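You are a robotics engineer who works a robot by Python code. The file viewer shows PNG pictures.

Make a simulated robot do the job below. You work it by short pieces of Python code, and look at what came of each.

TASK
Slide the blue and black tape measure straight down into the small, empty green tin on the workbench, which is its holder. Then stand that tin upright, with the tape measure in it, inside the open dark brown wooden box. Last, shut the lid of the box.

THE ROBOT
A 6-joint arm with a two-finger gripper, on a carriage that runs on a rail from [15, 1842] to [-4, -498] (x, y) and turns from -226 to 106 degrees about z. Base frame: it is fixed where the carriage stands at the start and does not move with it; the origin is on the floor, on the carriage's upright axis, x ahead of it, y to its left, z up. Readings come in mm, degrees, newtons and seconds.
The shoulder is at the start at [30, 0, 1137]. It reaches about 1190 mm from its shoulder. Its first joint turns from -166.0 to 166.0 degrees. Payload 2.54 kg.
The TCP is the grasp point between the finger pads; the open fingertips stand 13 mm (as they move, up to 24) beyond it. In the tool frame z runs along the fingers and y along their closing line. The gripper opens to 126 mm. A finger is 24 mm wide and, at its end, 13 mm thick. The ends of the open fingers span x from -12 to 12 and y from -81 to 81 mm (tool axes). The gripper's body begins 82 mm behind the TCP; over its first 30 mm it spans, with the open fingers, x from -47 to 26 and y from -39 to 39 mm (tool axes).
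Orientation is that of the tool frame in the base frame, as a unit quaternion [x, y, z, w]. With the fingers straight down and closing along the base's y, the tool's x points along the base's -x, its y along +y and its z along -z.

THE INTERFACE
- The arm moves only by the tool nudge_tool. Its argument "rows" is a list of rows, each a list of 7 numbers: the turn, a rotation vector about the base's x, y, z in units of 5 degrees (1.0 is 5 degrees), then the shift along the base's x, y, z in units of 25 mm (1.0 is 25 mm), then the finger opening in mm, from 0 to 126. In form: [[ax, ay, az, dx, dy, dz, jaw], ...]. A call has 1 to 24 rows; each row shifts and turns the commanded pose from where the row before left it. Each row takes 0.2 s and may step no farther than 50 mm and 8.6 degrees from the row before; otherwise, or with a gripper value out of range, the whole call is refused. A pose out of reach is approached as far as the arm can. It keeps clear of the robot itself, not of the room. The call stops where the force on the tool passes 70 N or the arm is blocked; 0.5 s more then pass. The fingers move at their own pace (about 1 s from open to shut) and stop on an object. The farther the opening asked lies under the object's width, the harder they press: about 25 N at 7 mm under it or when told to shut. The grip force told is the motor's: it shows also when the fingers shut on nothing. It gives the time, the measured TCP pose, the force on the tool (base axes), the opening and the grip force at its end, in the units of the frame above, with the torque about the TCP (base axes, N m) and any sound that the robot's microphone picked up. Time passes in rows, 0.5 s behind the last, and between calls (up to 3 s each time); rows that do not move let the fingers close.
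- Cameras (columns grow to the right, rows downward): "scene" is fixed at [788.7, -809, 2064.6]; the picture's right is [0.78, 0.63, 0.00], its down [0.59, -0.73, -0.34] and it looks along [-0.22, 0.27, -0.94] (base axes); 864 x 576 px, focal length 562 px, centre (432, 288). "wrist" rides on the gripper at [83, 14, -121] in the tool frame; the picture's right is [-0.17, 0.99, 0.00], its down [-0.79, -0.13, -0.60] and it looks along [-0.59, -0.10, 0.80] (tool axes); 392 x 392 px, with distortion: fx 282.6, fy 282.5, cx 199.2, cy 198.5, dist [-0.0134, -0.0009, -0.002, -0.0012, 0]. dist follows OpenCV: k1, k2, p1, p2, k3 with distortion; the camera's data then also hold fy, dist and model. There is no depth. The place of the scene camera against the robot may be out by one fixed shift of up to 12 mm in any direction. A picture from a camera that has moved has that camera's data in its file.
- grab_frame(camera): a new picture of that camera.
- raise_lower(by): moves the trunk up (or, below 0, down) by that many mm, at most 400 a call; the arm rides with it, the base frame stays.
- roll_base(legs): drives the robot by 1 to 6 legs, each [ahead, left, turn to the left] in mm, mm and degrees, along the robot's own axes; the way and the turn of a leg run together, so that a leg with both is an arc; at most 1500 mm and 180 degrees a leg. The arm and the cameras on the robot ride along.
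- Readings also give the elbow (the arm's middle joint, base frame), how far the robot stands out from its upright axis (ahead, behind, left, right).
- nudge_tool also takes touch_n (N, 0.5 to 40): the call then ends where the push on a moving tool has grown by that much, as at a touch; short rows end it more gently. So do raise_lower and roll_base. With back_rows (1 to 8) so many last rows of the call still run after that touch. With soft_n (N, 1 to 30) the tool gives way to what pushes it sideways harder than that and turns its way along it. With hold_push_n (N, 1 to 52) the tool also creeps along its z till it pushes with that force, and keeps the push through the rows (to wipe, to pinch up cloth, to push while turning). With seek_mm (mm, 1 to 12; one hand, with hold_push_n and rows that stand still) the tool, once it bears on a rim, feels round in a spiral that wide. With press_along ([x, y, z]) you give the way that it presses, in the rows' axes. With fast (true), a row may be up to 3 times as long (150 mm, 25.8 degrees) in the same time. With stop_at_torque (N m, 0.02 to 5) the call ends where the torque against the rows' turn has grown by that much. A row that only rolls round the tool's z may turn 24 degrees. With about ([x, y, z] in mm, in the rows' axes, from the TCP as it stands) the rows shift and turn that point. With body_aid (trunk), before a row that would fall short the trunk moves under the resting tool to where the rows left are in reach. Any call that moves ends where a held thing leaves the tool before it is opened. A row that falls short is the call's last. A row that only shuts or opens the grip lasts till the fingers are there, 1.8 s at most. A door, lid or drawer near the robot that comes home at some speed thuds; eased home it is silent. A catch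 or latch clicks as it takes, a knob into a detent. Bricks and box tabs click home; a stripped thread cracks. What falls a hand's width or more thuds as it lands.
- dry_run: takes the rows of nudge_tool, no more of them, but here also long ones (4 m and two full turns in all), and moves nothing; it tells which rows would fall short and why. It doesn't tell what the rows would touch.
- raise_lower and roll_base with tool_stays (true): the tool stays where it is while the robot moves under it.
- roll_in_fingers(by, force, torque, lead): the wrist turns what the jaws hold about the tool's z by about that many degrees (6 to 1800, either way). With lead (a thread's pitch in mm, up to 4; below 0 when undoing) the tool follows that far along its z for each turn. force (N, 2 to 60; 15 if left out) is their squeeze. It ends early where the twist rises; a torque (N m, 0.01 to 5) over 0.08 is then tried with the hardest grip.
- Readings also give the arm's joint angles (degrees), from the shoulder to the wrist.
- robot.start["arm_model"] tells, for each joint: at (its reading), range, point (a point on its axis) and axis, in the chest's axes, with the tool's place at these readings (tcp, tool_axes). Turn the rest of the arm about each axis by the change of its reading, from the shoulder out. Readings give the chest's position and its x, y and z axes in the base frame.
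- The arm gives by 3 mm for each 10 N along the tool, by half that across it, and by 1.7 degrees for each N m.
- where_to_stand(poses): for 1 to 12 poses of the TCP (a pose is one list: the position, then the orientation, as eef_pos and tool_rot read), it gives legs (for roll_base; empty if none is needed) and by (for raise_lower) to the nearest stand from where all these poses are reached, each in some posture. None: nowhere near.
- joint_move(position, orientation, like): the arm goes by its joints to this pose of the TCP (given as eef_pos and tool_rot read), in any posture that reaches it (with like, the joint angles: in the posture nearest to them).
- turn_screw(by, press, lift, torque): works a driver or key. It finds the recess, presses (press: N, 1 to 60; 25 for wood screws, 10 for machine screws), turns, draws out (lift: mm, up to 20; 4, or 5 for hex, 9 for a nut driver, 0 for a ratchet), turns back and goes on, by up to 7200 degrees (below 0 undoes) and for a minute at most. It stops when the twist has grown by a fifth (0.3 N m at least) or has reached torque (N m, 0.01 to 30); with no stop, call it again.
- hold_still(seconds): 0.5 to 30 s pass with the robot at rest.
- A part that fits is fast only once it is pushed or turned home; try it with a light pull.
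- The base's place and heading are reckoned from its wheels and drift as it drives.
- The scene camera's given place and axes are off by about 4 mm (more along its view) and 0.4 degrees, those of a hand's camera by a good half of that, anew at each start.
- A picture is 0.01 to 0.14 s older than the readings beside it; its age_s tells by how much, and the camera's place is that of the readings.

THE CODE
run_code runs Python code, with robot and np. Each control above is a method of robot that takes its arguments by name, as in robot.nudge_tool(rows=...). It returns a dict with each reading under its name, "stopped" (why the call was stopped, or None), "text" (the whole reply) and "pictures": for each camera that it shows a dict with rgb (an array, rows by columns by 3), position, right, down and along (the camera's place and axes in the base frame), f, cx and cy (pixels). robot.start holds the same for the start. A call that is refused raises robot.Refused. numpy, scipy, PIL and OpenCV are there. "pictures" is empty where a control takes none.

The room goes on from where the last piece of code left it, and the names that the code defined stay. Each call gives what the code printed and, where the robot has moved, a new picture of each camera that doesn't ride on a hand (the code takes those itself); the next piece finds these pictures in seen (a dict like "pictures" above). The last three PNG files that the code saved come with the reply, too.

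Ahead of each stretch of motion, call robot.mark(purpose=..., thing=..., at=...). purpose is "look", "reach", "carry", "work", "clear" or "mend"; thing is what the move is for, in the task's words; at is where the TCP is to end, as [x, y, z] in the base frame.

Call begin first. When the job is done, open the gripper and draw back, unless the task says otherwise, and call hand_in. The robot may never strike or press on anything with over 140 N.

Request:
begin()

```text
The code runs in /workdir/runs/start0.
t: 0.0
eef_pos: [277.1, -484.9, 1438.8]
tool_rot: [0.001, 1.0, 0.0, 0.0]
contact_force: [0.4, 0.1, 0.0]
torque: [-0.01, 0.01, 0.0]
opening: 124.5
grasp_force: 0.0
joint angles: [62.9, 5.4, 0.0, 77.1, 0.0, 90.0, -62.9]
elbow: [48.4, -38.7, 1584.4]
trunk travel left (down, up): [-358.0, 132.0]
robot x, y, heading: [0.7, 2.9, 0.3]
stands out: [329.0, 237.0, 2073.0, 729.0]
chest position: [-0.3, 0.4, 1138.4]
chest axes: [[1.0, 0.0, 0.0], [0.0, 1.0, 0.0], [0.0, 0.0, 1.0]]
at 0 s; pictures: scene
```

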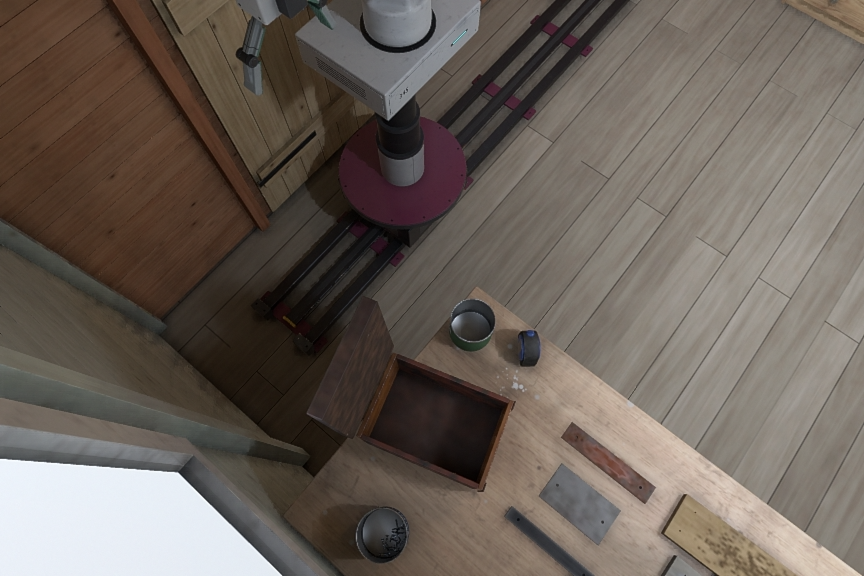

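```python
from PIL import Image
import cv2
print({k:(v if k not in('pictures','text') else None) for k,v in robot.start.items()})
s=robot.grab_frame(camera="scene"); w=robot.grab_frame(camera="wrist")
print(s.keys()); 
S=s['pictures']['scene']; W=w['pictures']['wrist']
print({k:v for k,v in S.items() if k!='rgb'});print({k:v for k,v in W.items() if k!='rgb'})
def crop(P,box,sc,name):
    im=Image.fromarray(P['rgb']).crop(box); im=im.resize((int(im.width*sc),int(im.height*sc)),Image.BICUBIC); im.save(name)
crop(S,(290,270,590,576),3.5,'a.png')
crop(S,(435,285,555,385),9,'b.png')
crop(W,(0,0,392,392),2,'c.png')
```

```text
{'stopped': None, 'text': None, 't': 0.0, 'eef_pos': [277.1, -484.9, 1438.8], 'tool_rot': [0.001, 1.0, 0.0, 0.0], 'contact_force': [0.4, 0.1, 0.0], 'torque': [-0.01, 0.01, 0.0], 'opening': 124.5, 'grasp_force': 0.0, 'joint angles': [62.9, 5.4, 0.0, 77.1, 0.0, 90.0, -62.9], 'elbow': [48.4, -38.7, 1584.4], 'trunk travel left (down, up)': [-358.0, 132.0], 'robot x, y, heading': [0.7, 2.9, 0.3], 'stands out': [329.0, 237.0, 2073.0, 729.0], 'chest position': [-0.3, 0.4, 1138.4], 'chest axes': [[1.0, 0.0, 0.0], [0.0, 1.0, 0.0], [0.0, 0.0, 1.0]], 'pictures': None, 'arm_model': {'at': [62.94, 5.39, 0.0, 77.12, -0.02, 89.99, -62.93], 'range': [[-164.0, 164.0], [-52.0, 84.0], [0.0, 0.0], [28.0, 167.0], [-164.0, 164.0], [-115.0, 115.0], [-172.0, 172.0]], 'point': [[30.0, 0.0, -178.0], [30.0, 0.0, 0.0], [35.7, -11.2, 133.6], [49.1, -37.4, 445.2], [232.2, -395.8, 537.2], [277.7, -484.8, 537.2], [277.7, -484.8, 472.2]], 'axis': [[0.0, 0.0, -1.0], [0.0, 0.0, 0.0], [0.0, 0.0, 0.0], [0.0, 0.0, 0.0], [0.455, -0.8905, 0.0], [0.8905, 0.455, -0.0003], [-0.0002, -0.0003, -1.0]], 'slides': [False, False, False, False, False, False, False], 'tcp': [277.7, -484.9, 301.5], 'tool_axes':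 [[-1.0, 0.0001, 0.0002], [0.0001, 1.0, -0.0003], [-0.0002, -0.0003, -1.0]]}}
dict_keys(['stopped', 'text', 'taken', 'pictures'])
{'position': array([ 788.7, -809. , 2064.6]), 'right': array([0.7778, 0.6286, 0.    ]), 'down': array([ 0.5901, -0.7301, -0.3446]), 'along': array([-0.2166,  0.268 , -0.9387]), 'f': 561.9, 'cx': 432.0, 'cy': 288.0, 'age_s': 0.05}
{'position': array([ 194.3, -471.5, 1559.6]), 'right': array([ 1.664e-01,  9.861e-01, -6.000e-04]), 'down': array([ 0.7914, -0.1332,  0.5966]), 'along': array([ 0.5882, -0.0997, -0.8025]), 'f': 282.6, 'cx': 199.2, 'cy': 198.5, 'fy': 282.5, 'dist': array([-0.0134, -0.0009, -0.002 , -0.0012,  0.    ]), 'model': 'radial', 'age_s': 0.043}
at 0 s; pictures: a.png, b.png, c.png
```

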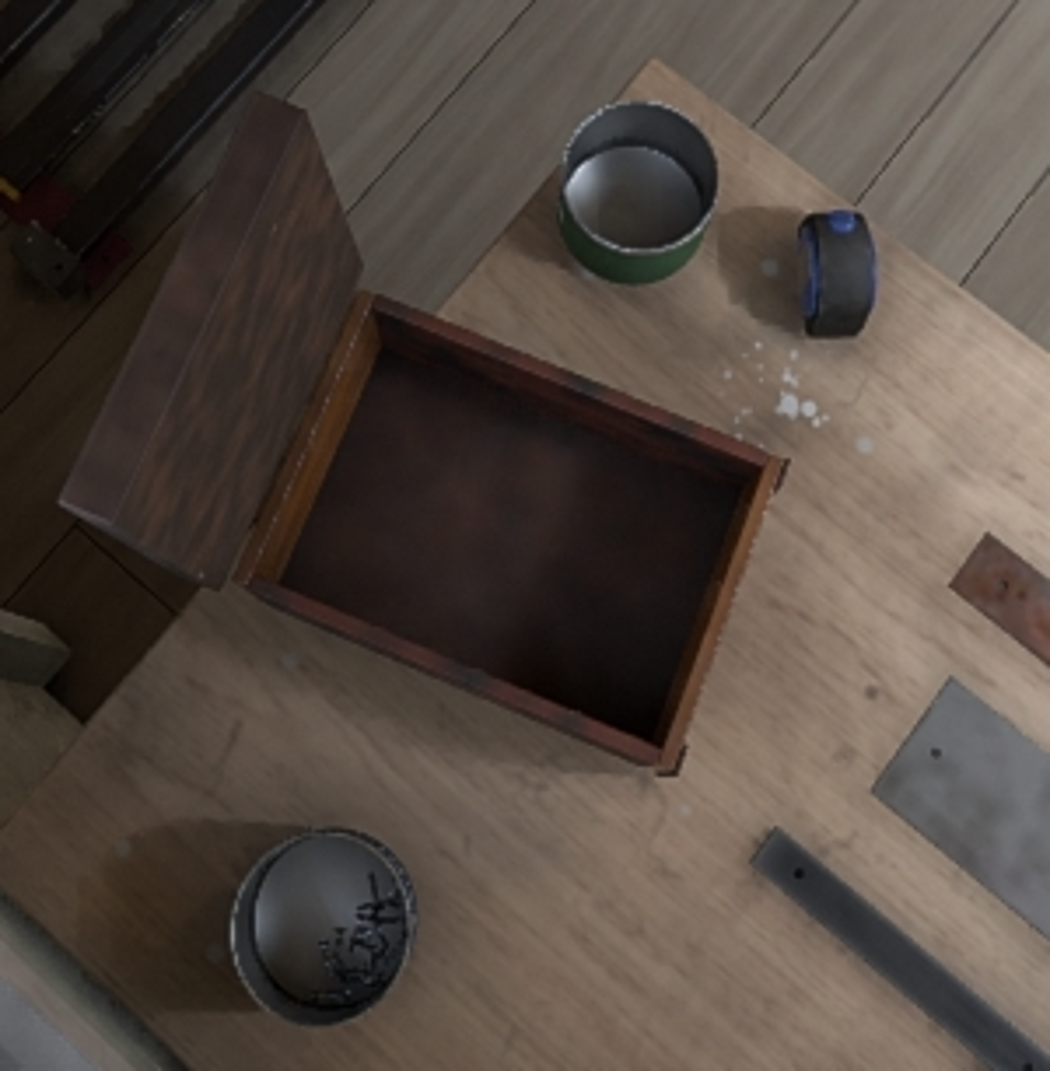

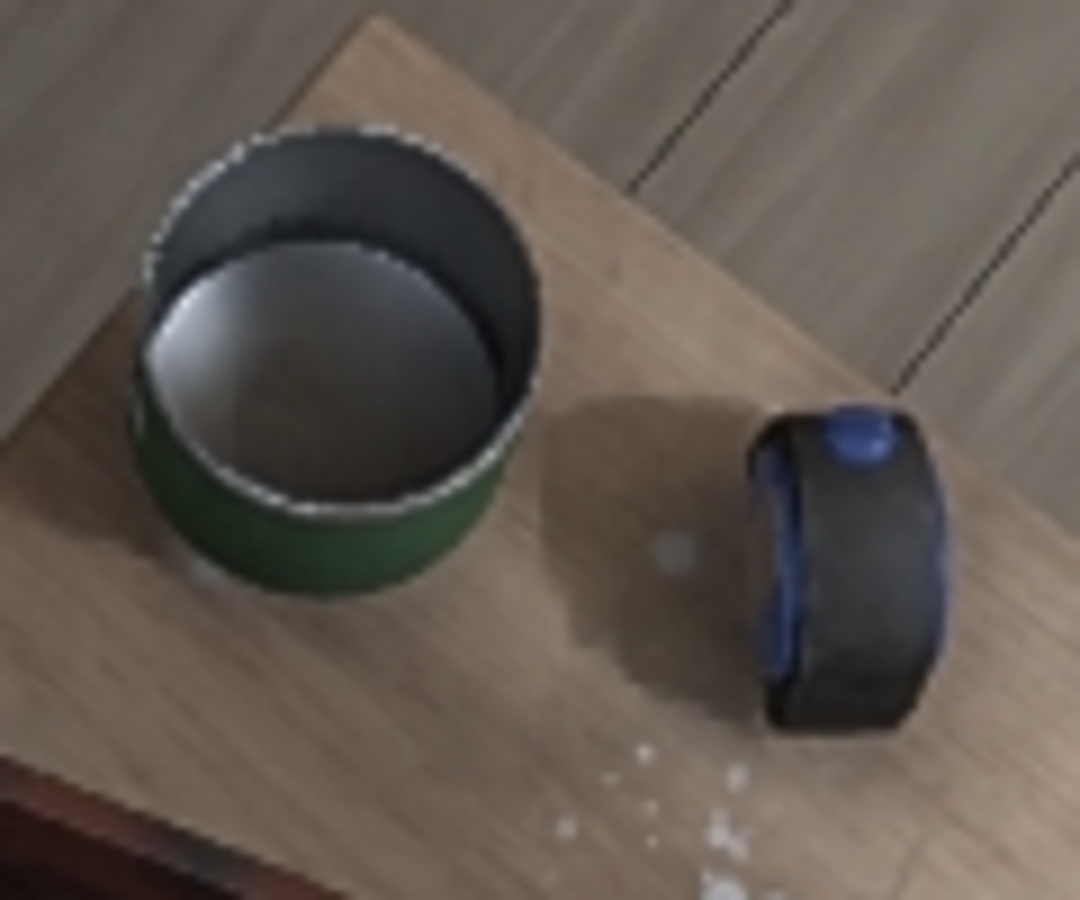

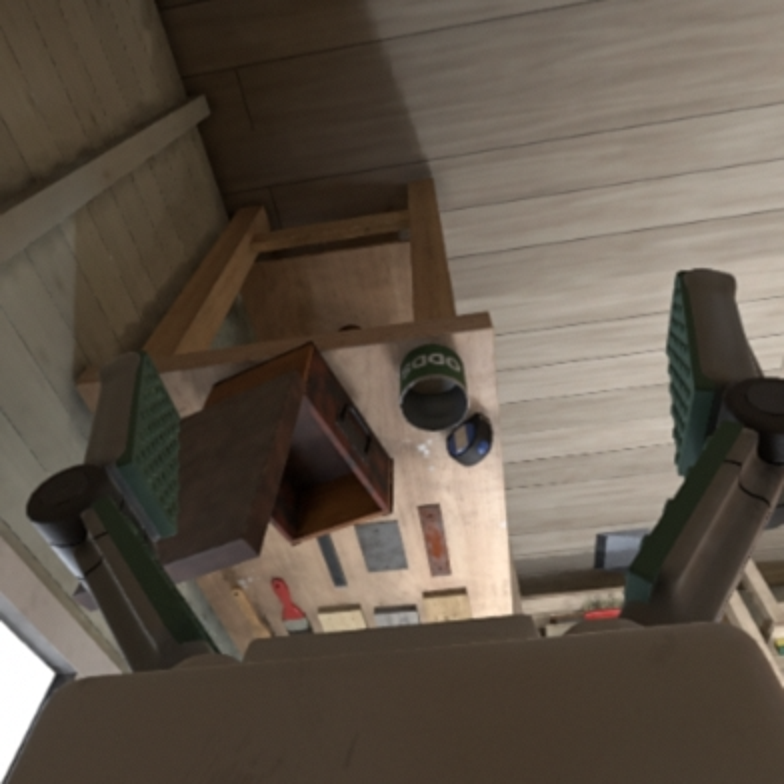

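```python
from PIL import ImageDraw
def avg(cam,n=6):
    ps=[robot.grab_frame(camera=cam)['pictures'][cam] for i in range(n)]
    P=dict(ps[-1]); P['rgb']=np.mean([p['rgb'].astype(float) for p in ps],0).round().astype(np.uint8); return P
S=avg('scene');W0=avg('wrist')
def crop(P,box,sc,name,gam=0.7,pts=None,lines=None,grid=True):
    a=(255*(P['rgb']/255.)**gam).astype(np.uint8)
    im=Image.fromarray(a).crop(box); im=im.resize((int(im.width*sc),int(im.height*sc)),Image.BICUBIC)
    d=ImageDraw.Draw(im)
    f=lambda u,v:((u+0.5-box[0])*sc,(v+0.5-box[1])*sc)
    if grid:
        st=10 if sc>=5 else 20
        for u in range((box[0]//st+1)*st,box[2],st):
            x=f(u,0)[0]; d.line([(x,0),(x,8)],fill='yellow'); d.text((x-8,10),str(u),fill='yellow')
        for v in range((box[1]//st+1)*st,box[3],st):
            y=f(0,v)[1]; d.line([(0,y),(8,y)],fill='yellow'); d.text((10,y-5),str(v),fill='yellow')
    if pts is not None:
        for p in pts:
            x,y=f(*p); d.ellipse([x-1.5,y-1.5,x+1.5,y+1.5],fill='red')
    if lines is not None:
        for L in lines: d.line([f(*p) for p in L],fill='cyan')
    im.save(name)
def ray(P,u,v):
    if 'dist' in P:
        K=np.array([[P['f'],0,P['cx']],[0,P['fy'],P['cy']],[0,0,1]])
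        x,y=cv2.undistortPoints(np.array([[[u,v]]],float),K,np.array(P['dist']))[0,0]
    else: x=(u-P['cx'])/P['f'];y=(v-P['cy'])/P['f']
    d=P['right']*x+P['down']*y+P['along']; return np.array(P['position']),d/np.linalg.norm(d)
def proj(P,X):
    X=np.atleast_2d(X)-P['position']; c=np.stack([X@P['right'],X@P['down'],X@P['along']],1)
    if 'dist' in P:
        K=np.array([[P['f'],0,P['cx']],[0,P['fy'],P['cy']],[0,0,1]])
        return cv2.projectPoints(c,np.zeros(3),np.zeros(3),K,np.array(P['dist']))[0][:,0]
    return np.stack([c[:,0]/c[:,2]*P['f']+P['cx'],c[:,1]/c[:,2]*P['f']+P['cy']],1)
def onz(P,u,v,z):
    o,d=ray(P,u,v); return o+d*(z-o[2])/d[2]
def tri(*obs):
    A=np.zeros((3,3));b=np.zeros(3);R=[]
    for P,u,v in obs:
        o,d=ray(P,u,v);M=np.eye(3)-np.outer(d,d);A+=M;b+=M@o;R.append((M,o))
    X=np.linalg.solve(A,b); return X.round(1),[round(float(np.linalg.norm(M@(X-o))),1) for M,o in R]
crop(W0,(70,140,270,320),5.5,'a.png')
crop(W0,(185,150,265,240),12,'b.png')
crop(S,(295,280,555,500),4.5,'c.png')
```

```text
at 0 s; pictures: a.png, b.png, c.png
```

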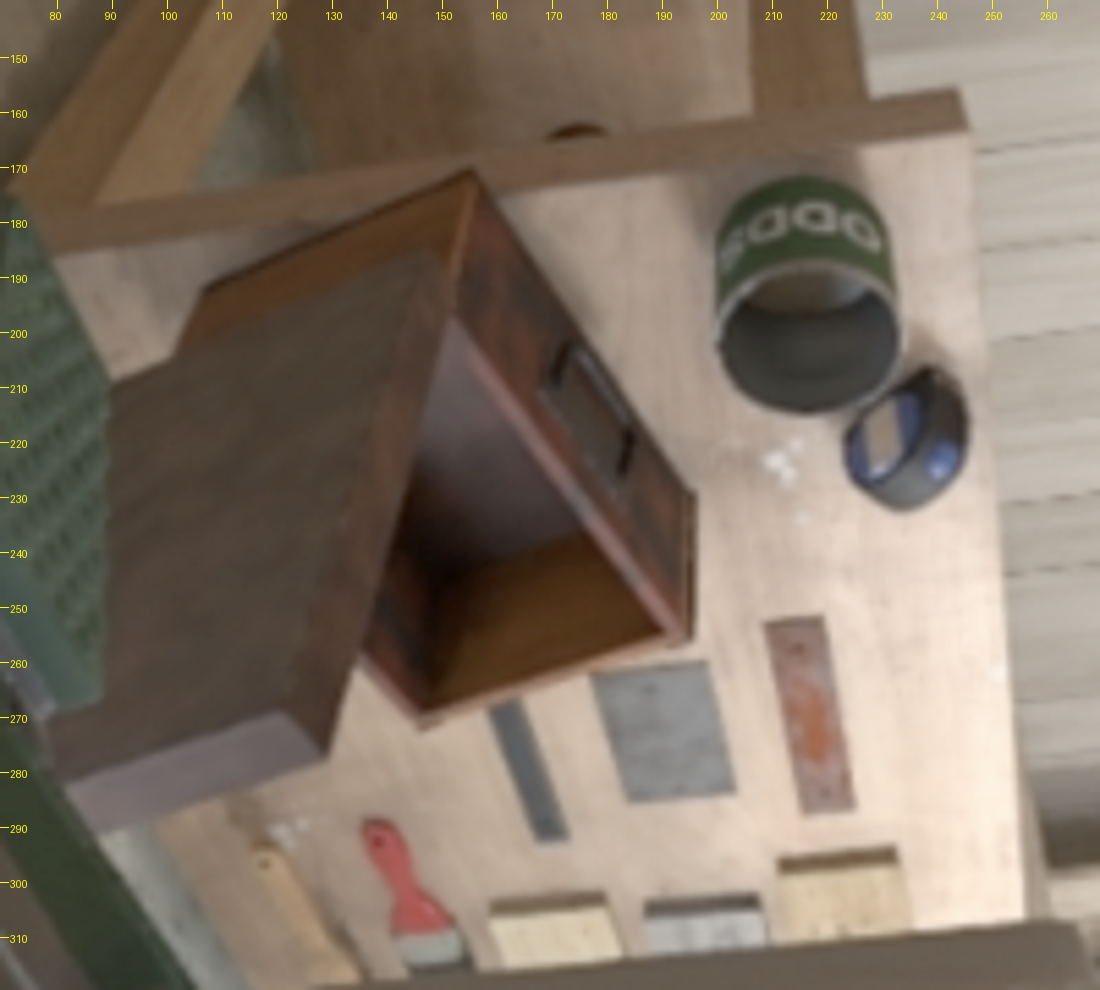

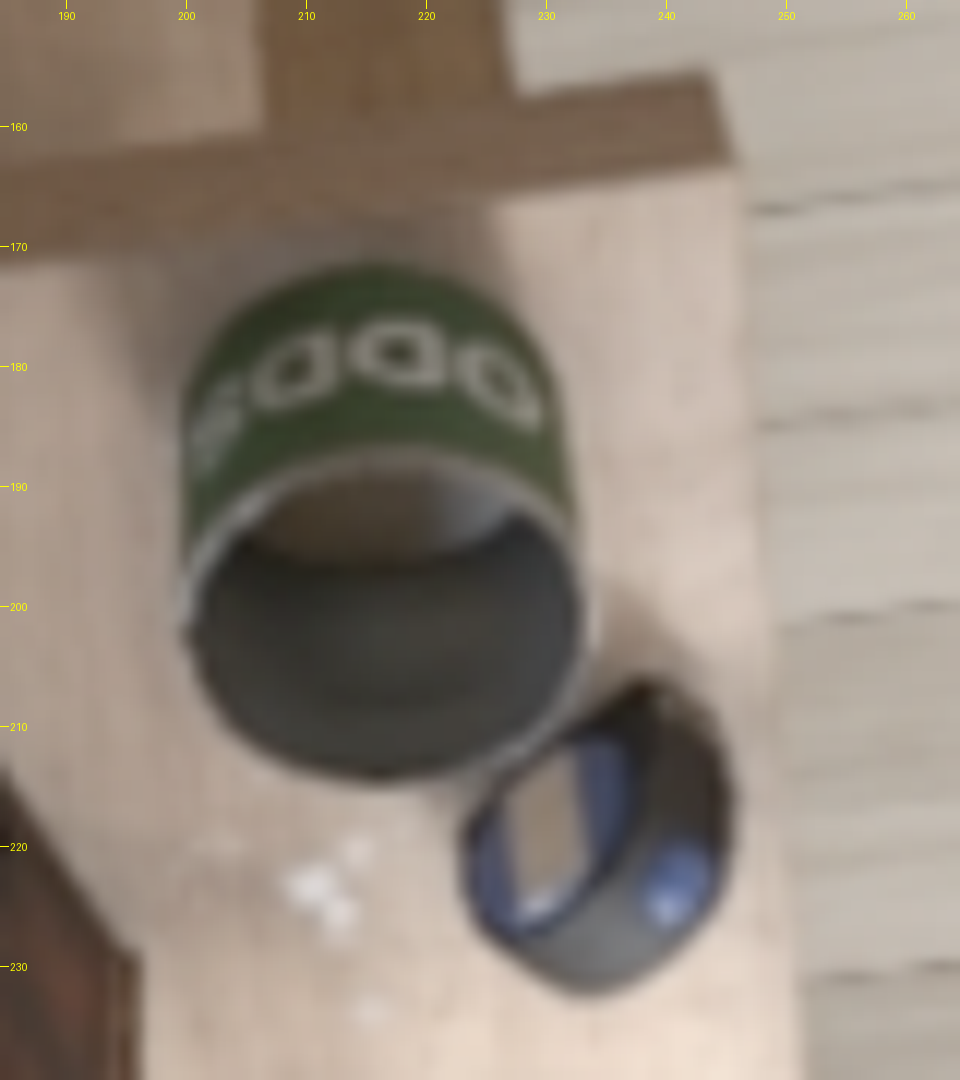

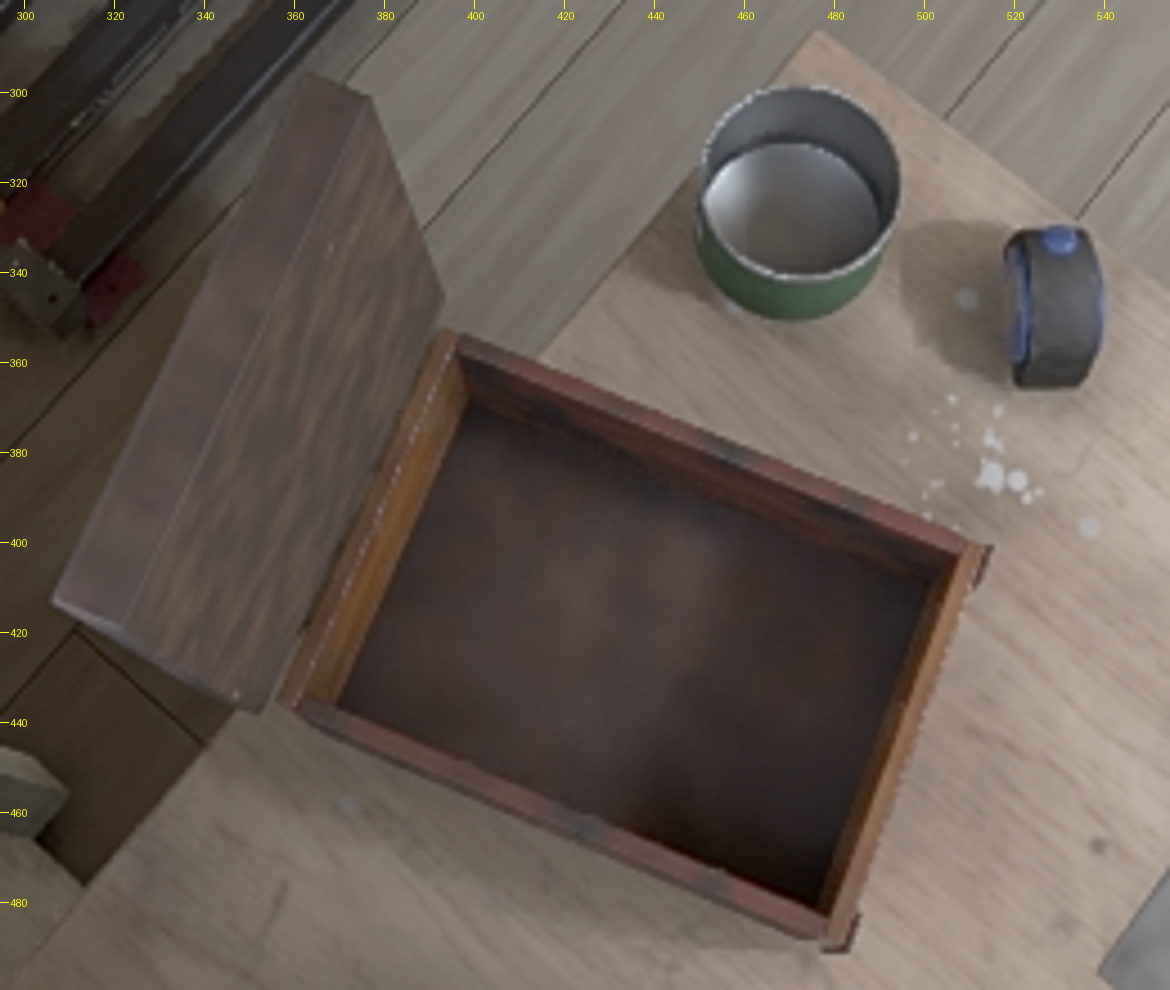

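```python
np.set_printoptions(suppress=True,precision=2)
sc=lambda x,y:(295+x/4.5-.5,280+y/4.5-.5)
wa=lambda x,y:(70+x/5.5-.5,140+y/5.5-.5)
wb=lambda x,y:(185+x/12-.5,150+y/12-.5)
F={'table corner':(sc(819,30),wb(738,165)),
'spot':(sc(991,476),wb(313,885)),
'spot2':(sc(1089,527),wb(371,1012)),
'box top far R':(sc(981,545),wa(686,646)),
'box top far L':(sc(838,944),wa(423,730)),
'box top hinge R':(sc(443,329),wa(456,315)),
'lid top in R':(sc(371,97),wa(328,759)),
'lid top out R':(sc(311,72),wa(281,709)),
'lid top in L':(sc(124,628),wa(97,836)),
'tin rim':(sc(800,183),wb(386,617)),
'blue btn':(sc(1059,239),wb(675,887)),
}
for k,(a,b) in F.items(): print(k,tri((S,*a),(W0,*b)))
crop(S,(495,410,695,576),5.5,'a.png')
```

```text
table corner (array([ 591.3, -408.5,  887.4]), [1.5, 1.5])
spot (array([ 788.4, -534.5,  889.4]), [1.1, 1.1])
spot2 (array([ 837.5, -525.3,  888.7]), [1.4, 1.4])
box top far R (array([ 802.1, -588. , 1009.4]), [0.8, 0.8])
box top far L (array([ 851.4, -747. , 1003.4]), [1.2, 1.2])
box top hinge R (array([ 571.8, -654. , 1009.4]), [4.1, 4.1])
lid top in R (array([ 552.5, -649.1, 1264. ]), [0.3, 0.3])
lid top out R (array([ 530.2, -655.5, 1262.5]), [1.2, 1.2])
lid top in L (array([ 616. , -800.4, 1226. ]), [33.9, 33.9])
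tin rim (array([ 643.1, -500. ,  969. ]), [1.1, 1.1])
blue btn (array([ 748.7, -442.6,  951.6]), [1.7, 1.7])
at 0 s; pictures: a.png
```

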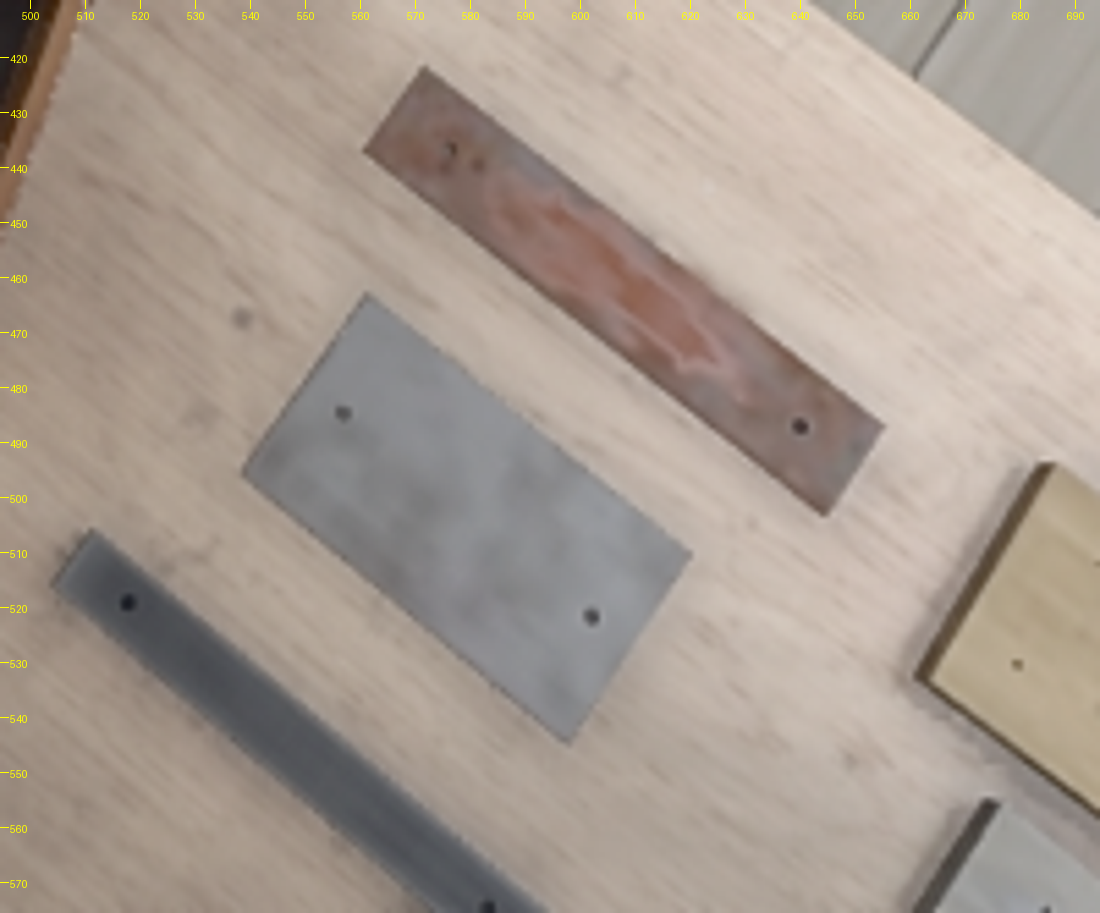

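```python
sa=lambda x,y:(495+x/5.5-.5,410+y/5.5-.5)
for a,b in [((424,65),(823,616)),((363,150),(764,622)),((886,426),(856,808)),((826,517),(803,814)),((694,554),(736,793)),((569,745),(628,802)),((366,292),(707,660))]:
    print(tri((S,*sa(*a)),(W0,*wa(*b))))
for n,p in dict(hR=(443,329),hL=(277,703),fR=(981,545),fL=(838,944),ihR=(456,352),ihL=(303,697),ifR=(958,556),ifL=(829,917)).items(): print(n,onz(S,*sc(*p),1008))
for n,p in dict(inR=(371,97),outR=(311,72),inL=(124,628),outL=(52,600)).items(): print(n,onz(S,*sc(*p),1263))
def circ(c,r,z,n=60): t=np.linspace(0,2*np.pi,n); return np.stack([c[0]+r*np.cos(t),c[1]+r*np.sin(t),z+0*t],1)
L=[circ((643,-500),45,969),circ((643,-500),45,888)]
crop(S,(435,285,555,385),9,'a.png',lines=[proj(S,l) for l in L])
crop(W0,(185,150,265,240),12,'b.png',lines=[proj(W0,l) for l in L])
crop(S,(505,320,555,375),18,'c.png',gam=0.5)
```

```text
(array([ 922.1, -522.6,  889.9]), [2.5, 2.5])
(array([ 922.4, -560.9,  888.3]), [1.5, 1.5])
(array([1122.3, -523.9,  888.7]), [2.8, 2.8])
(array([1122. , -562.5,  888.8]), [1.6, 1.6])
(array([1091.5, -604. ,  888.8]), [3.3, 3.3])
(array([1092.1, -682.1,  885.8]), [2.0, 2.0])
(array([ 951.6, -602. ,  888.4]), [1.8, 1.8])
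hR [ 569.67 -657.41 1008.  ]
hL [ 617.69 -818.14 1008.  ]
fR [ 802.43 -587.   1008.  ]
fL [ 850.6  -748.34 1008.  ]
ihR [ 580.45 -661.57 1008.  ]
ihL [ 624.33 -809.72 1008.  ]
ifR [ 797.69 -596.64 1008.  ]
ifL [ 841.76 -742.58 1008.  ]
inR [ 552.38 -648.59 1263.  ]
outR [ 530.88 -654.55 1263.  ]
inL [ 606.87 -828.89 1263.  ]
outL [ 583.54 -836.71 1263.  ]
at 0 s; pictures: a.png, b.png, c.png
```

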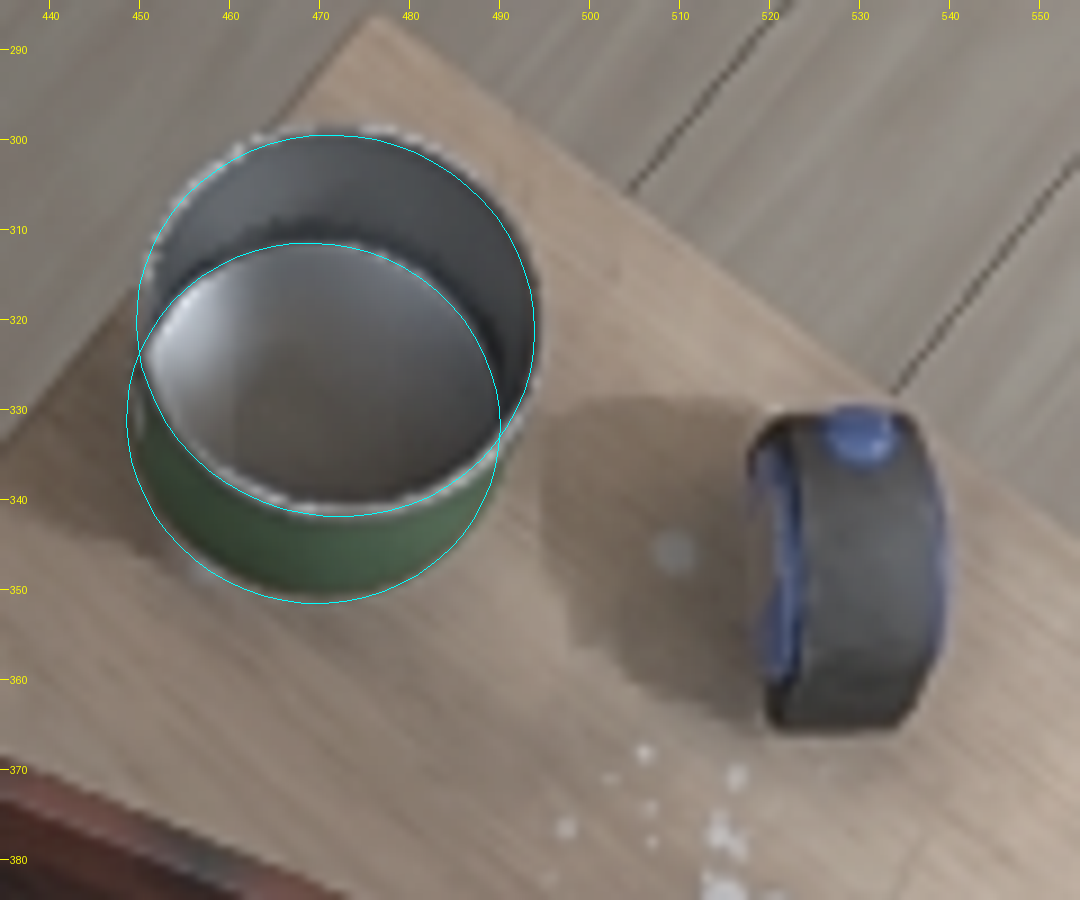

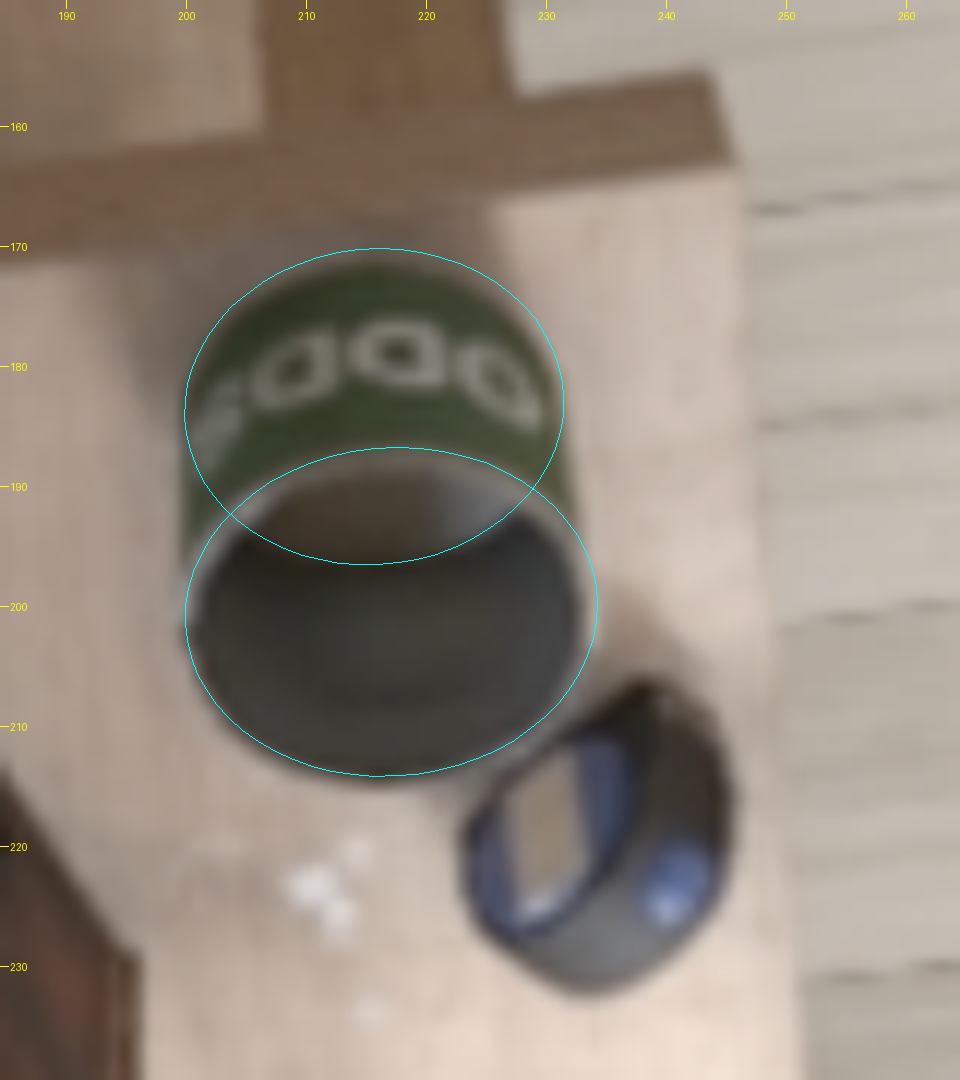

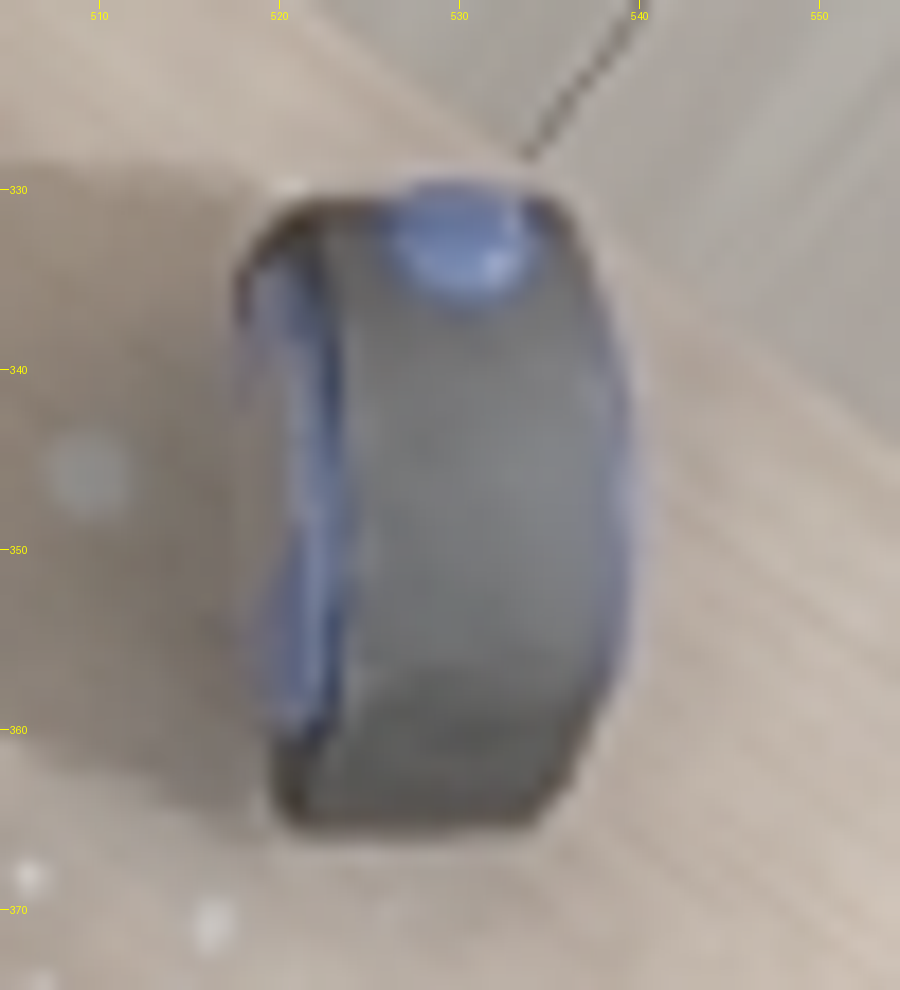

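```python
from scipy.spatial.transform import Rotation as Rot
R0=Rot.from_quat(robot.start['tool_rot']); p0=np.array(robot.start['eef_pos'])
def totool(P,p,R):
    Q=dict(P); Q['position']=R.inv().apply(P['position']-p)
    for k in('right','down','along'):Q[k]=R.inv().apply(P[k])
    return Q
WT=totool(W0,p0,R0); print(WT['position'])
def onpl(P,u,v,n,c):
    o,d=ray(P,u,v); n=np.array(n,float); return o+d*(c-o@n)/(d@n)
crop(W0,(290,120,392,330),5,'a.png'); crop(W0,(0,160,130,345),5.5,'b.png')
for n,(u,v) in dict(tipin=(683,271),tipout=(733,274),knR=(757,402),knRin=(728,402),padb=(722,420),knL=(62,497),knLout=(27,512),tipLin=(143,352),tipLout=(103,366)).items(): print(n,onpl(WT,u/2,v/2,(1,0,0),12))
tc=lambda x,y:(505+x/18-.5,320+y/18-.5)
for n,p,z in [('topL',(348,500),957),('topR',(612,500),957),('blueL',(310,530),950),('blueR',(648,500),950),('backL',(290,838),915),('backR',(535,830),915),('frontL',(315,200),940),('frontR',(565,195),940),('btn',(462,240),952)]: print(n,onz(S,*tc(*p),z))
def Rdown(yaw): # yaw = heading of the tool's y
    return Rot.from_euler('z',yaw-90,degrees=True)*Rot.from_quat([0,1,0,0])
for P3 in [(711,-703,955),(740,-694,955),(740,-694,1120)]:
    print(robot.where_to_stand(poses=[[757,-468,935,*Rdown(39).as_quat()],[*P3,*Rdown(39).as_quat()]])['text'])
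```

```text
[  82.83   13.23 -120.8 ]
tipin [12.   74.82 13.2 ]
tipout [12.   84.69  7.86]
knR [ 12.    66.87 -40.3 ]
knRin [ 12.    62.27 -39.28]
padb [ 12.    59.19 -43.85]
knL [ 12.   -66.55 -42.79]
knLout [ 12.   -72.4  -45.93]
tipLin [ 12.   -70.62  12.55]
tipLout [ 12.   -80.5    7.93]
topL [ 757.77 -475.36  957.  ]
topR [ 780.83 -456.72  957.  ]
blueL [ 756.27 -478.77  950.  ]
blueR [ 783.95 -451.94  950.  ]
backL [ 774.75 -499.38  915.  ]
backR [ 796.17 -480.88  915.  ]
frontL [ 733.6 -443.8  940. ]
frontR [ 755.67 -425.2   940.  ]
btn [ 749.97 -441.01  952.  ]
legs: [[-3.0, -368.8, 0.0]]
by: 0.0
legs: [[-3.1, -383.0, 0.0]]
by: 0.0
legs: [[-3.7, -450.0, 0.0]]
by: 100.0
at 0 s; pictures: scene, a.png, b.png
```

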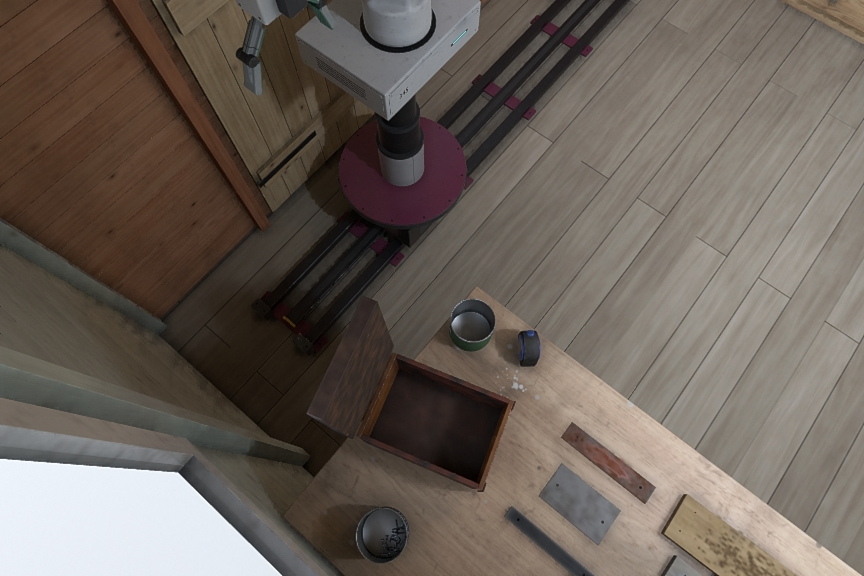

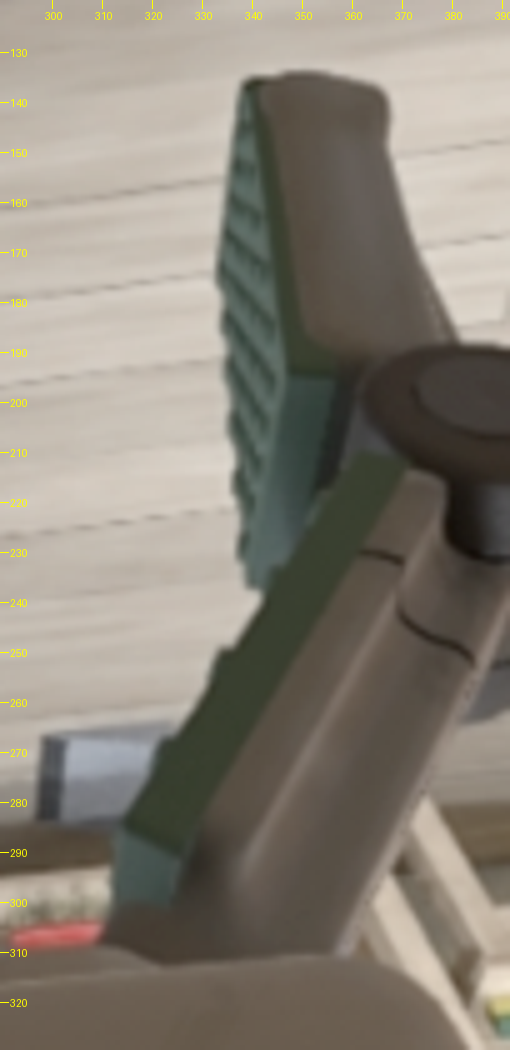

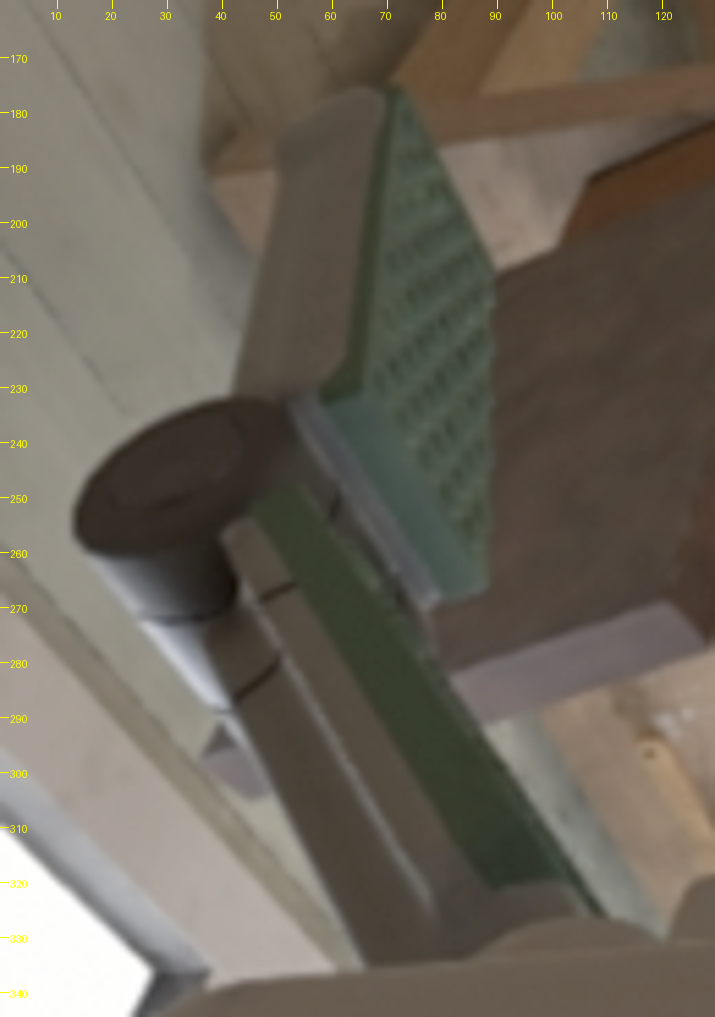

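```python
for n,(u,v) in dict(Rt=(338,137),Rb=(346.5,195),Lt=(72,176),Lb=(65,230),Rp=(314,285),Rp2=(361,211),Lp=(55,249),Lp2=(99,319)).items(): print(n,onpl(WT,u,v,(1,0,0),12))
for n,(u,v) in dict(Rt=(333,174),Rb=(339,237),Lt=(89,210),Lb=(87,267)).items(): print(n,onpl(WT,u,v,(1,0,0),-12))
def mkrows(pa,Ra,pb,Rb,n,jaw):
    rv=(Rb*Ra.inv()).as_rotvec(degrees=True)/n/5; dp=(np.array(pb)-pa)/n/25
    return [[*rv,*dp,jaw]]*n
for yc in (-150,-200,-250,-300):
  for P3 in [(740,-694,955),(740,-694,1100)]:
    r=robot.dry_run(rows=mkrows(p0,R0,np.array(P3)-[0,yc,0],Rdown(40),10,100)); print(yc,P3,r['text'])
```

```text
Rt [12.   72.68 12.16]
Rb [ 12.    57.97 -34.56]
Lt [ 12.   -70.29  12.47]
Lb [ 12.   -55.65 -33.87]
Rp [ 12.    34.03 -72.1 ]
Rp2 [ 12.    58.96 -44.37]
Lp [ 12.   -55.43 -44.71]
Lp2 [ 12.   -27.99 -76.33]
Rt [-12.    73.81  14.68]
Rb [-12.    58.79 -33.08]
Lt [-12.   -70.04  11.67]
Lb [-12.   -56.07 -33.78]
-150 (740, -694, 955) every row is in reach
-150 (740, -694, 1100) every row is in reach
-200 (740, -694, 955) every row is in reach
-200 (740, -694, 1100) every row is in reach
-250 (740, -694, 955) every row is in reach
-250 (740, -694, 1100) every row is in reach
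-300 (740, -694, 955) every row is in reach
-300 (740, -694, 1100) every row is in reach
at 0 s; pictures: scene
```

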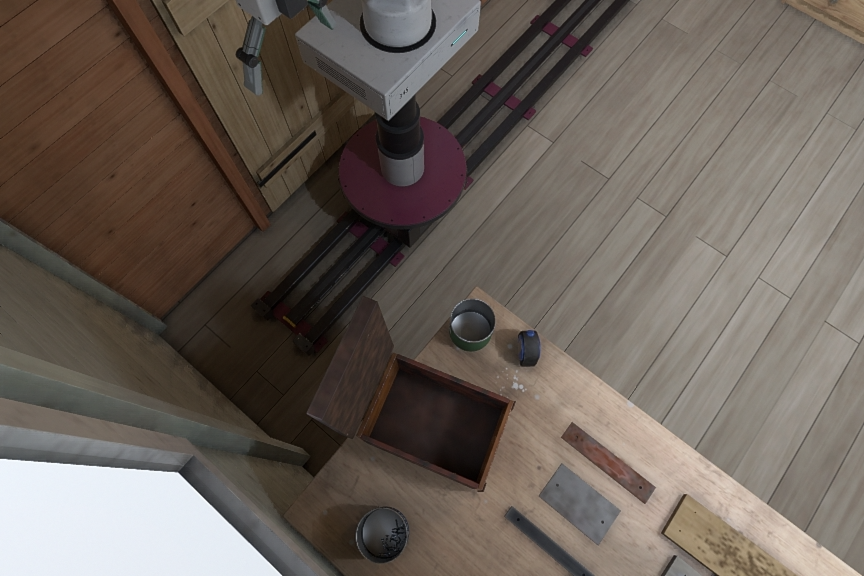

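```python
def arm(p,R,yc,zs=1138.4):
    w=np.array(p,float)-R.apply([0,0,235.7]); s=np.array([30,yc,zs]); h=w-s; rho=np.hypot(*h[:2]); e1=np.array([h[0]/rho,h[1]/rho,0]); ez=np.array([0,0,1.])
    d=np.linalg.norm(h); a=447.2;b=np.hypot(502.4,92)
    if d>a+b: return None
    al=np.arctan2(h[2],rho)+np.arccos((a*a+d*d-b*b)/(2*a*d)); e=s+a*(np.cos(al)*e1+np.sin(al)*ez)
    v=w-e; be=np.arctan2(v[2],v@e1)-np.arctan2(92,502.4); f=np.cos(be)*e1+np.sin(be)*ez
    return dict(w=w,e=e,f0=w-502.4*f,d=d,bend=np.degrees(np.pi-np.arccos((a*a+b*b-d*d)/(2*a*b))),j5=np.degrees(np.arccos(f@R.apply([0,0,1]))))
lidpts=np.array([a+(b-a)*t for a,b in [(np.array([552,-648.6,1263]),np.array([607,-829,1263])),(np.array([531,-654.6,1263]),np.array([584,-837,1263])),(np.array([552,-648.6,1263]),np.array([567,-646,1010]))] for t in np.linspace(0,1,30)])
def clear(A):
    seg=np.array([A['w']+(A['f0']-A['w'])*t for t in np.linspace(0,1,100)]); return np.linalg.norm(seg[:,None]-lidpts[None],axis=2).min()
for P3 in [(740,-694,960),(755,-685,960)]:
 for yc in (-60,-100,-130,-160,-200):
  for zs in (1138,1238):
    A=arm(P3,Rdown(40),yc,zs)
    if A is None: continue
    t=[robot.dry_run(rows=mkrows(p0,R0,np.array(P3)-[0,yc,zs-1138-dz],Rdown(40),10,100))['text'][:60] for dz in (0,145)]
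    print(P3,yc,zs,round(A['d']),round(A['bend']),round(clear(A)),t)
crop(S,(220,0,500,140),4,'a.png')
```

```text
(740, -694, 960) -60 1138 954 11 90 ['every row is in reach', 'would fall short: row 10 (row 10: the arm is stretched; shor']
(740, -694, 960) -60 1238 953 12 91 ['would fall short: row 10 (row 10: joint 2 at its end (1 is a', 'every row is in reach']
(740, -694, 960) -100 1138 928 29 86 ['every row is in reach', 'every row is in reach']
(740, -694, 960) -100 1238 927 29 88 ['every row is in reach', 'every row is in reach']
(740, -694, 960) -130 1138 909 37 82 ['every row is in reach', 'every row is in reach']
(740, -694, 960) -130 1238 908 37 87 ['every row is in reach', 'every row is in reach']
(740, -694, 960) -160 1138 890 43 79 ['every row is in reach', 'every row is in reach']
(740, -694, 960) -160 1238 889 44 87 ['every row is in reach', 'every row is in reach']
(740, -694, 960) -200 1138 867 50 77 ['every row is in reach', 'every row is in reach']
(740, -694, 960) -200 1238 866 51 88 ['every row is in reach', 'every row is in reach']
(755, -685, 960) -100 1138 933 26 99 ['every row is in reach', 'every row is in reach']
(755, -685, 960) -100 1238 933 27 101 ['every row is in reach', 'every row is in reach']
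(755, -685, 960) -130 1138 915 35 95 ['every row is in reach', 'every row is in reach']
(755, -685, 960) -130 1238 914 35 99 ['every row is in reach', 'every row is in reach']
(755, -685, 960) -160 1138 897 41 92 ['every row is in reach', 'every row is in reach']
(755, -685, 960) -160 1238 896 41 99 ['every row is in reach', 'every row is in reach']
(755, -685, 960) -200 1138 874 48 89 ['every row is in reach', 'every row is in reach']
(755, -685, 960) -200 1238 873 49 100 ['every row is in reach', 'every row is in reach']
at 0 s; pictures: scene, a.png
```

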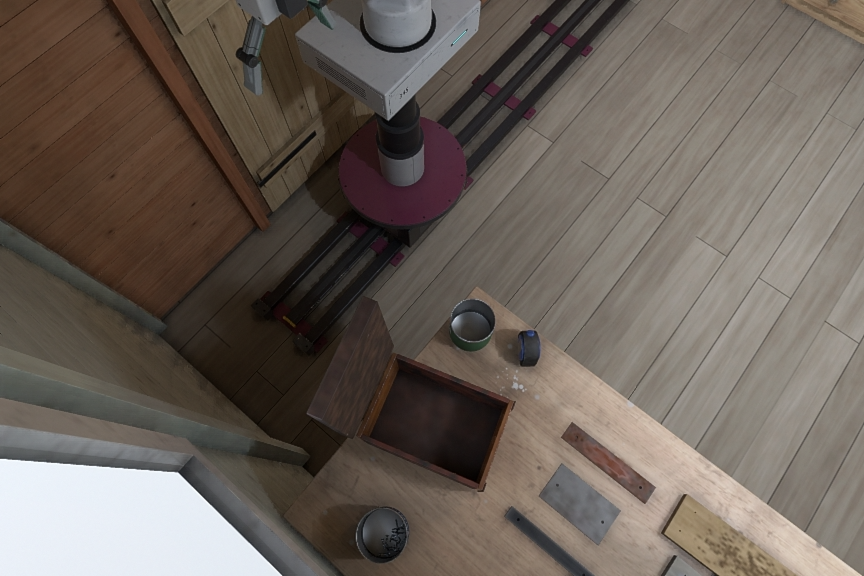

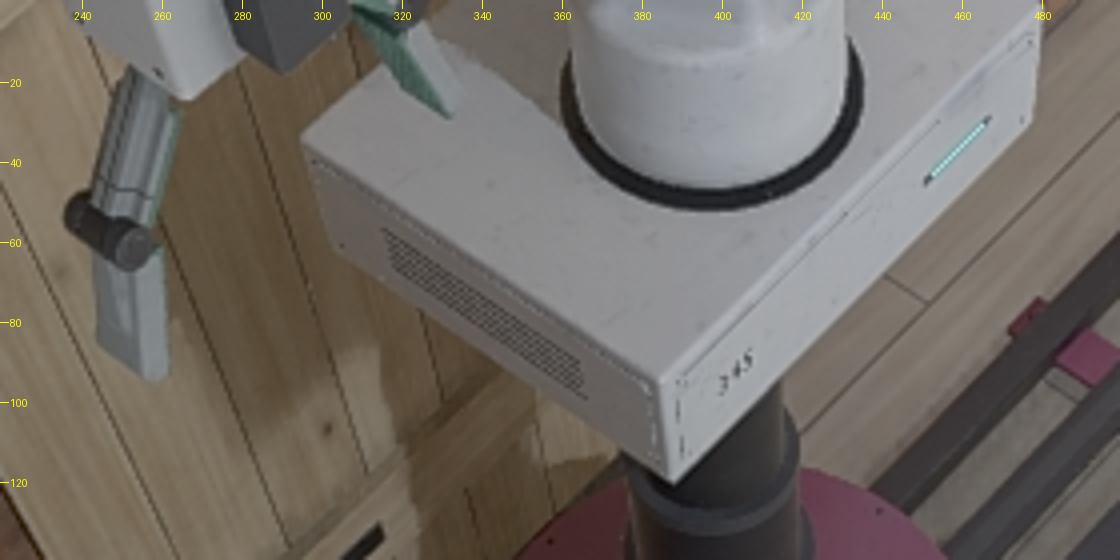

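```python
from scipy.spatial.transform import Slerp
from math import comb
st={}
def upd(r,show=True):
    st['p']=np.array(r['eef_pos']);st['R']=Rot.from_quat(r['tool_rot']);st['r']=r
    if show: print(r['text'])
    return r
def rows_from(poses,p,R):
    rows=[]
    for q,Q,j in poses:
        rows.append([*((Q*R.inv()).as_rotvec(degrees=True)/5),*((np.array(q)-p)/25),float(j)]); p=np.array(q,float);R=Q
    return [[float(x) for x in r] for r in rows]
def bez(pts,Ra,Rb,n,ja,jb=None):
    pts=np.array(pts,float);m=len(pts)-1;sl=Slerp([0,1],Rot.concatenate([Ra,Rb]));out=[]
    if jb is None: jb=ja
    for i in range(1,n+1):
        t=i/n; t=0.35*t+0.65*(3*t*t-2*t**3); t=min(t,1)
        out.append((sum(comb(m,k)*t**k*(1-t)**(m-k)*pts[k] for k in range(m+1)),sl(t),ja+(jb-ja)*t))
    return out
robot.mark(purpose="reach",thing="blue and black tape measure",at=[765,-463,945])
r=upd(robot.roll_base(legs=[[-1.1,-140,0]]))
path=bez([st['p'],(520,-470,1400),(765,-463,1250),(765,-463,1050)],st['R'],Rdown(39),20,124,80)
rows=rows_from(path,st['p'],st['R']); print(max(np.linalg.norm(r[3:6])*25 for r in rows),robot.dry_run(rows=rows)['text'])
```

```text
t: 2.1
eef_pos: [277.9, -623.7, 1438.9]
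tool_rot: [0.0, 1.0, 0.0, 0.0]
contact_force: [-1.0, 0.6, 0.2]
torque: [-0.01, 0.03, -0.02]
opening: 124.5
grasp_force: 0.0
joint angles: [62.9, 5.4, 0.0, 77.1, 0.0, 90.0, -62.9]
elbow: [47.3, -177.0, 1582.9]
trunk travel left (down, up): [-358.0, 132.0]
robot x, y, heading: [-0.1, -139.8, 0.1]
stands out: [328.0, 238.0, 2213.0, 590.0]
chest position: [-0.6, -139.0, 1138.2]
chest axes: [[1.0, 0.0023, 0.0001], [-0.0023, 1.0, 0.0], [-0.0001, 0.0, 1.0]]
47.55313990763488 every row is in reach
at 2 s; pictures: scene
```

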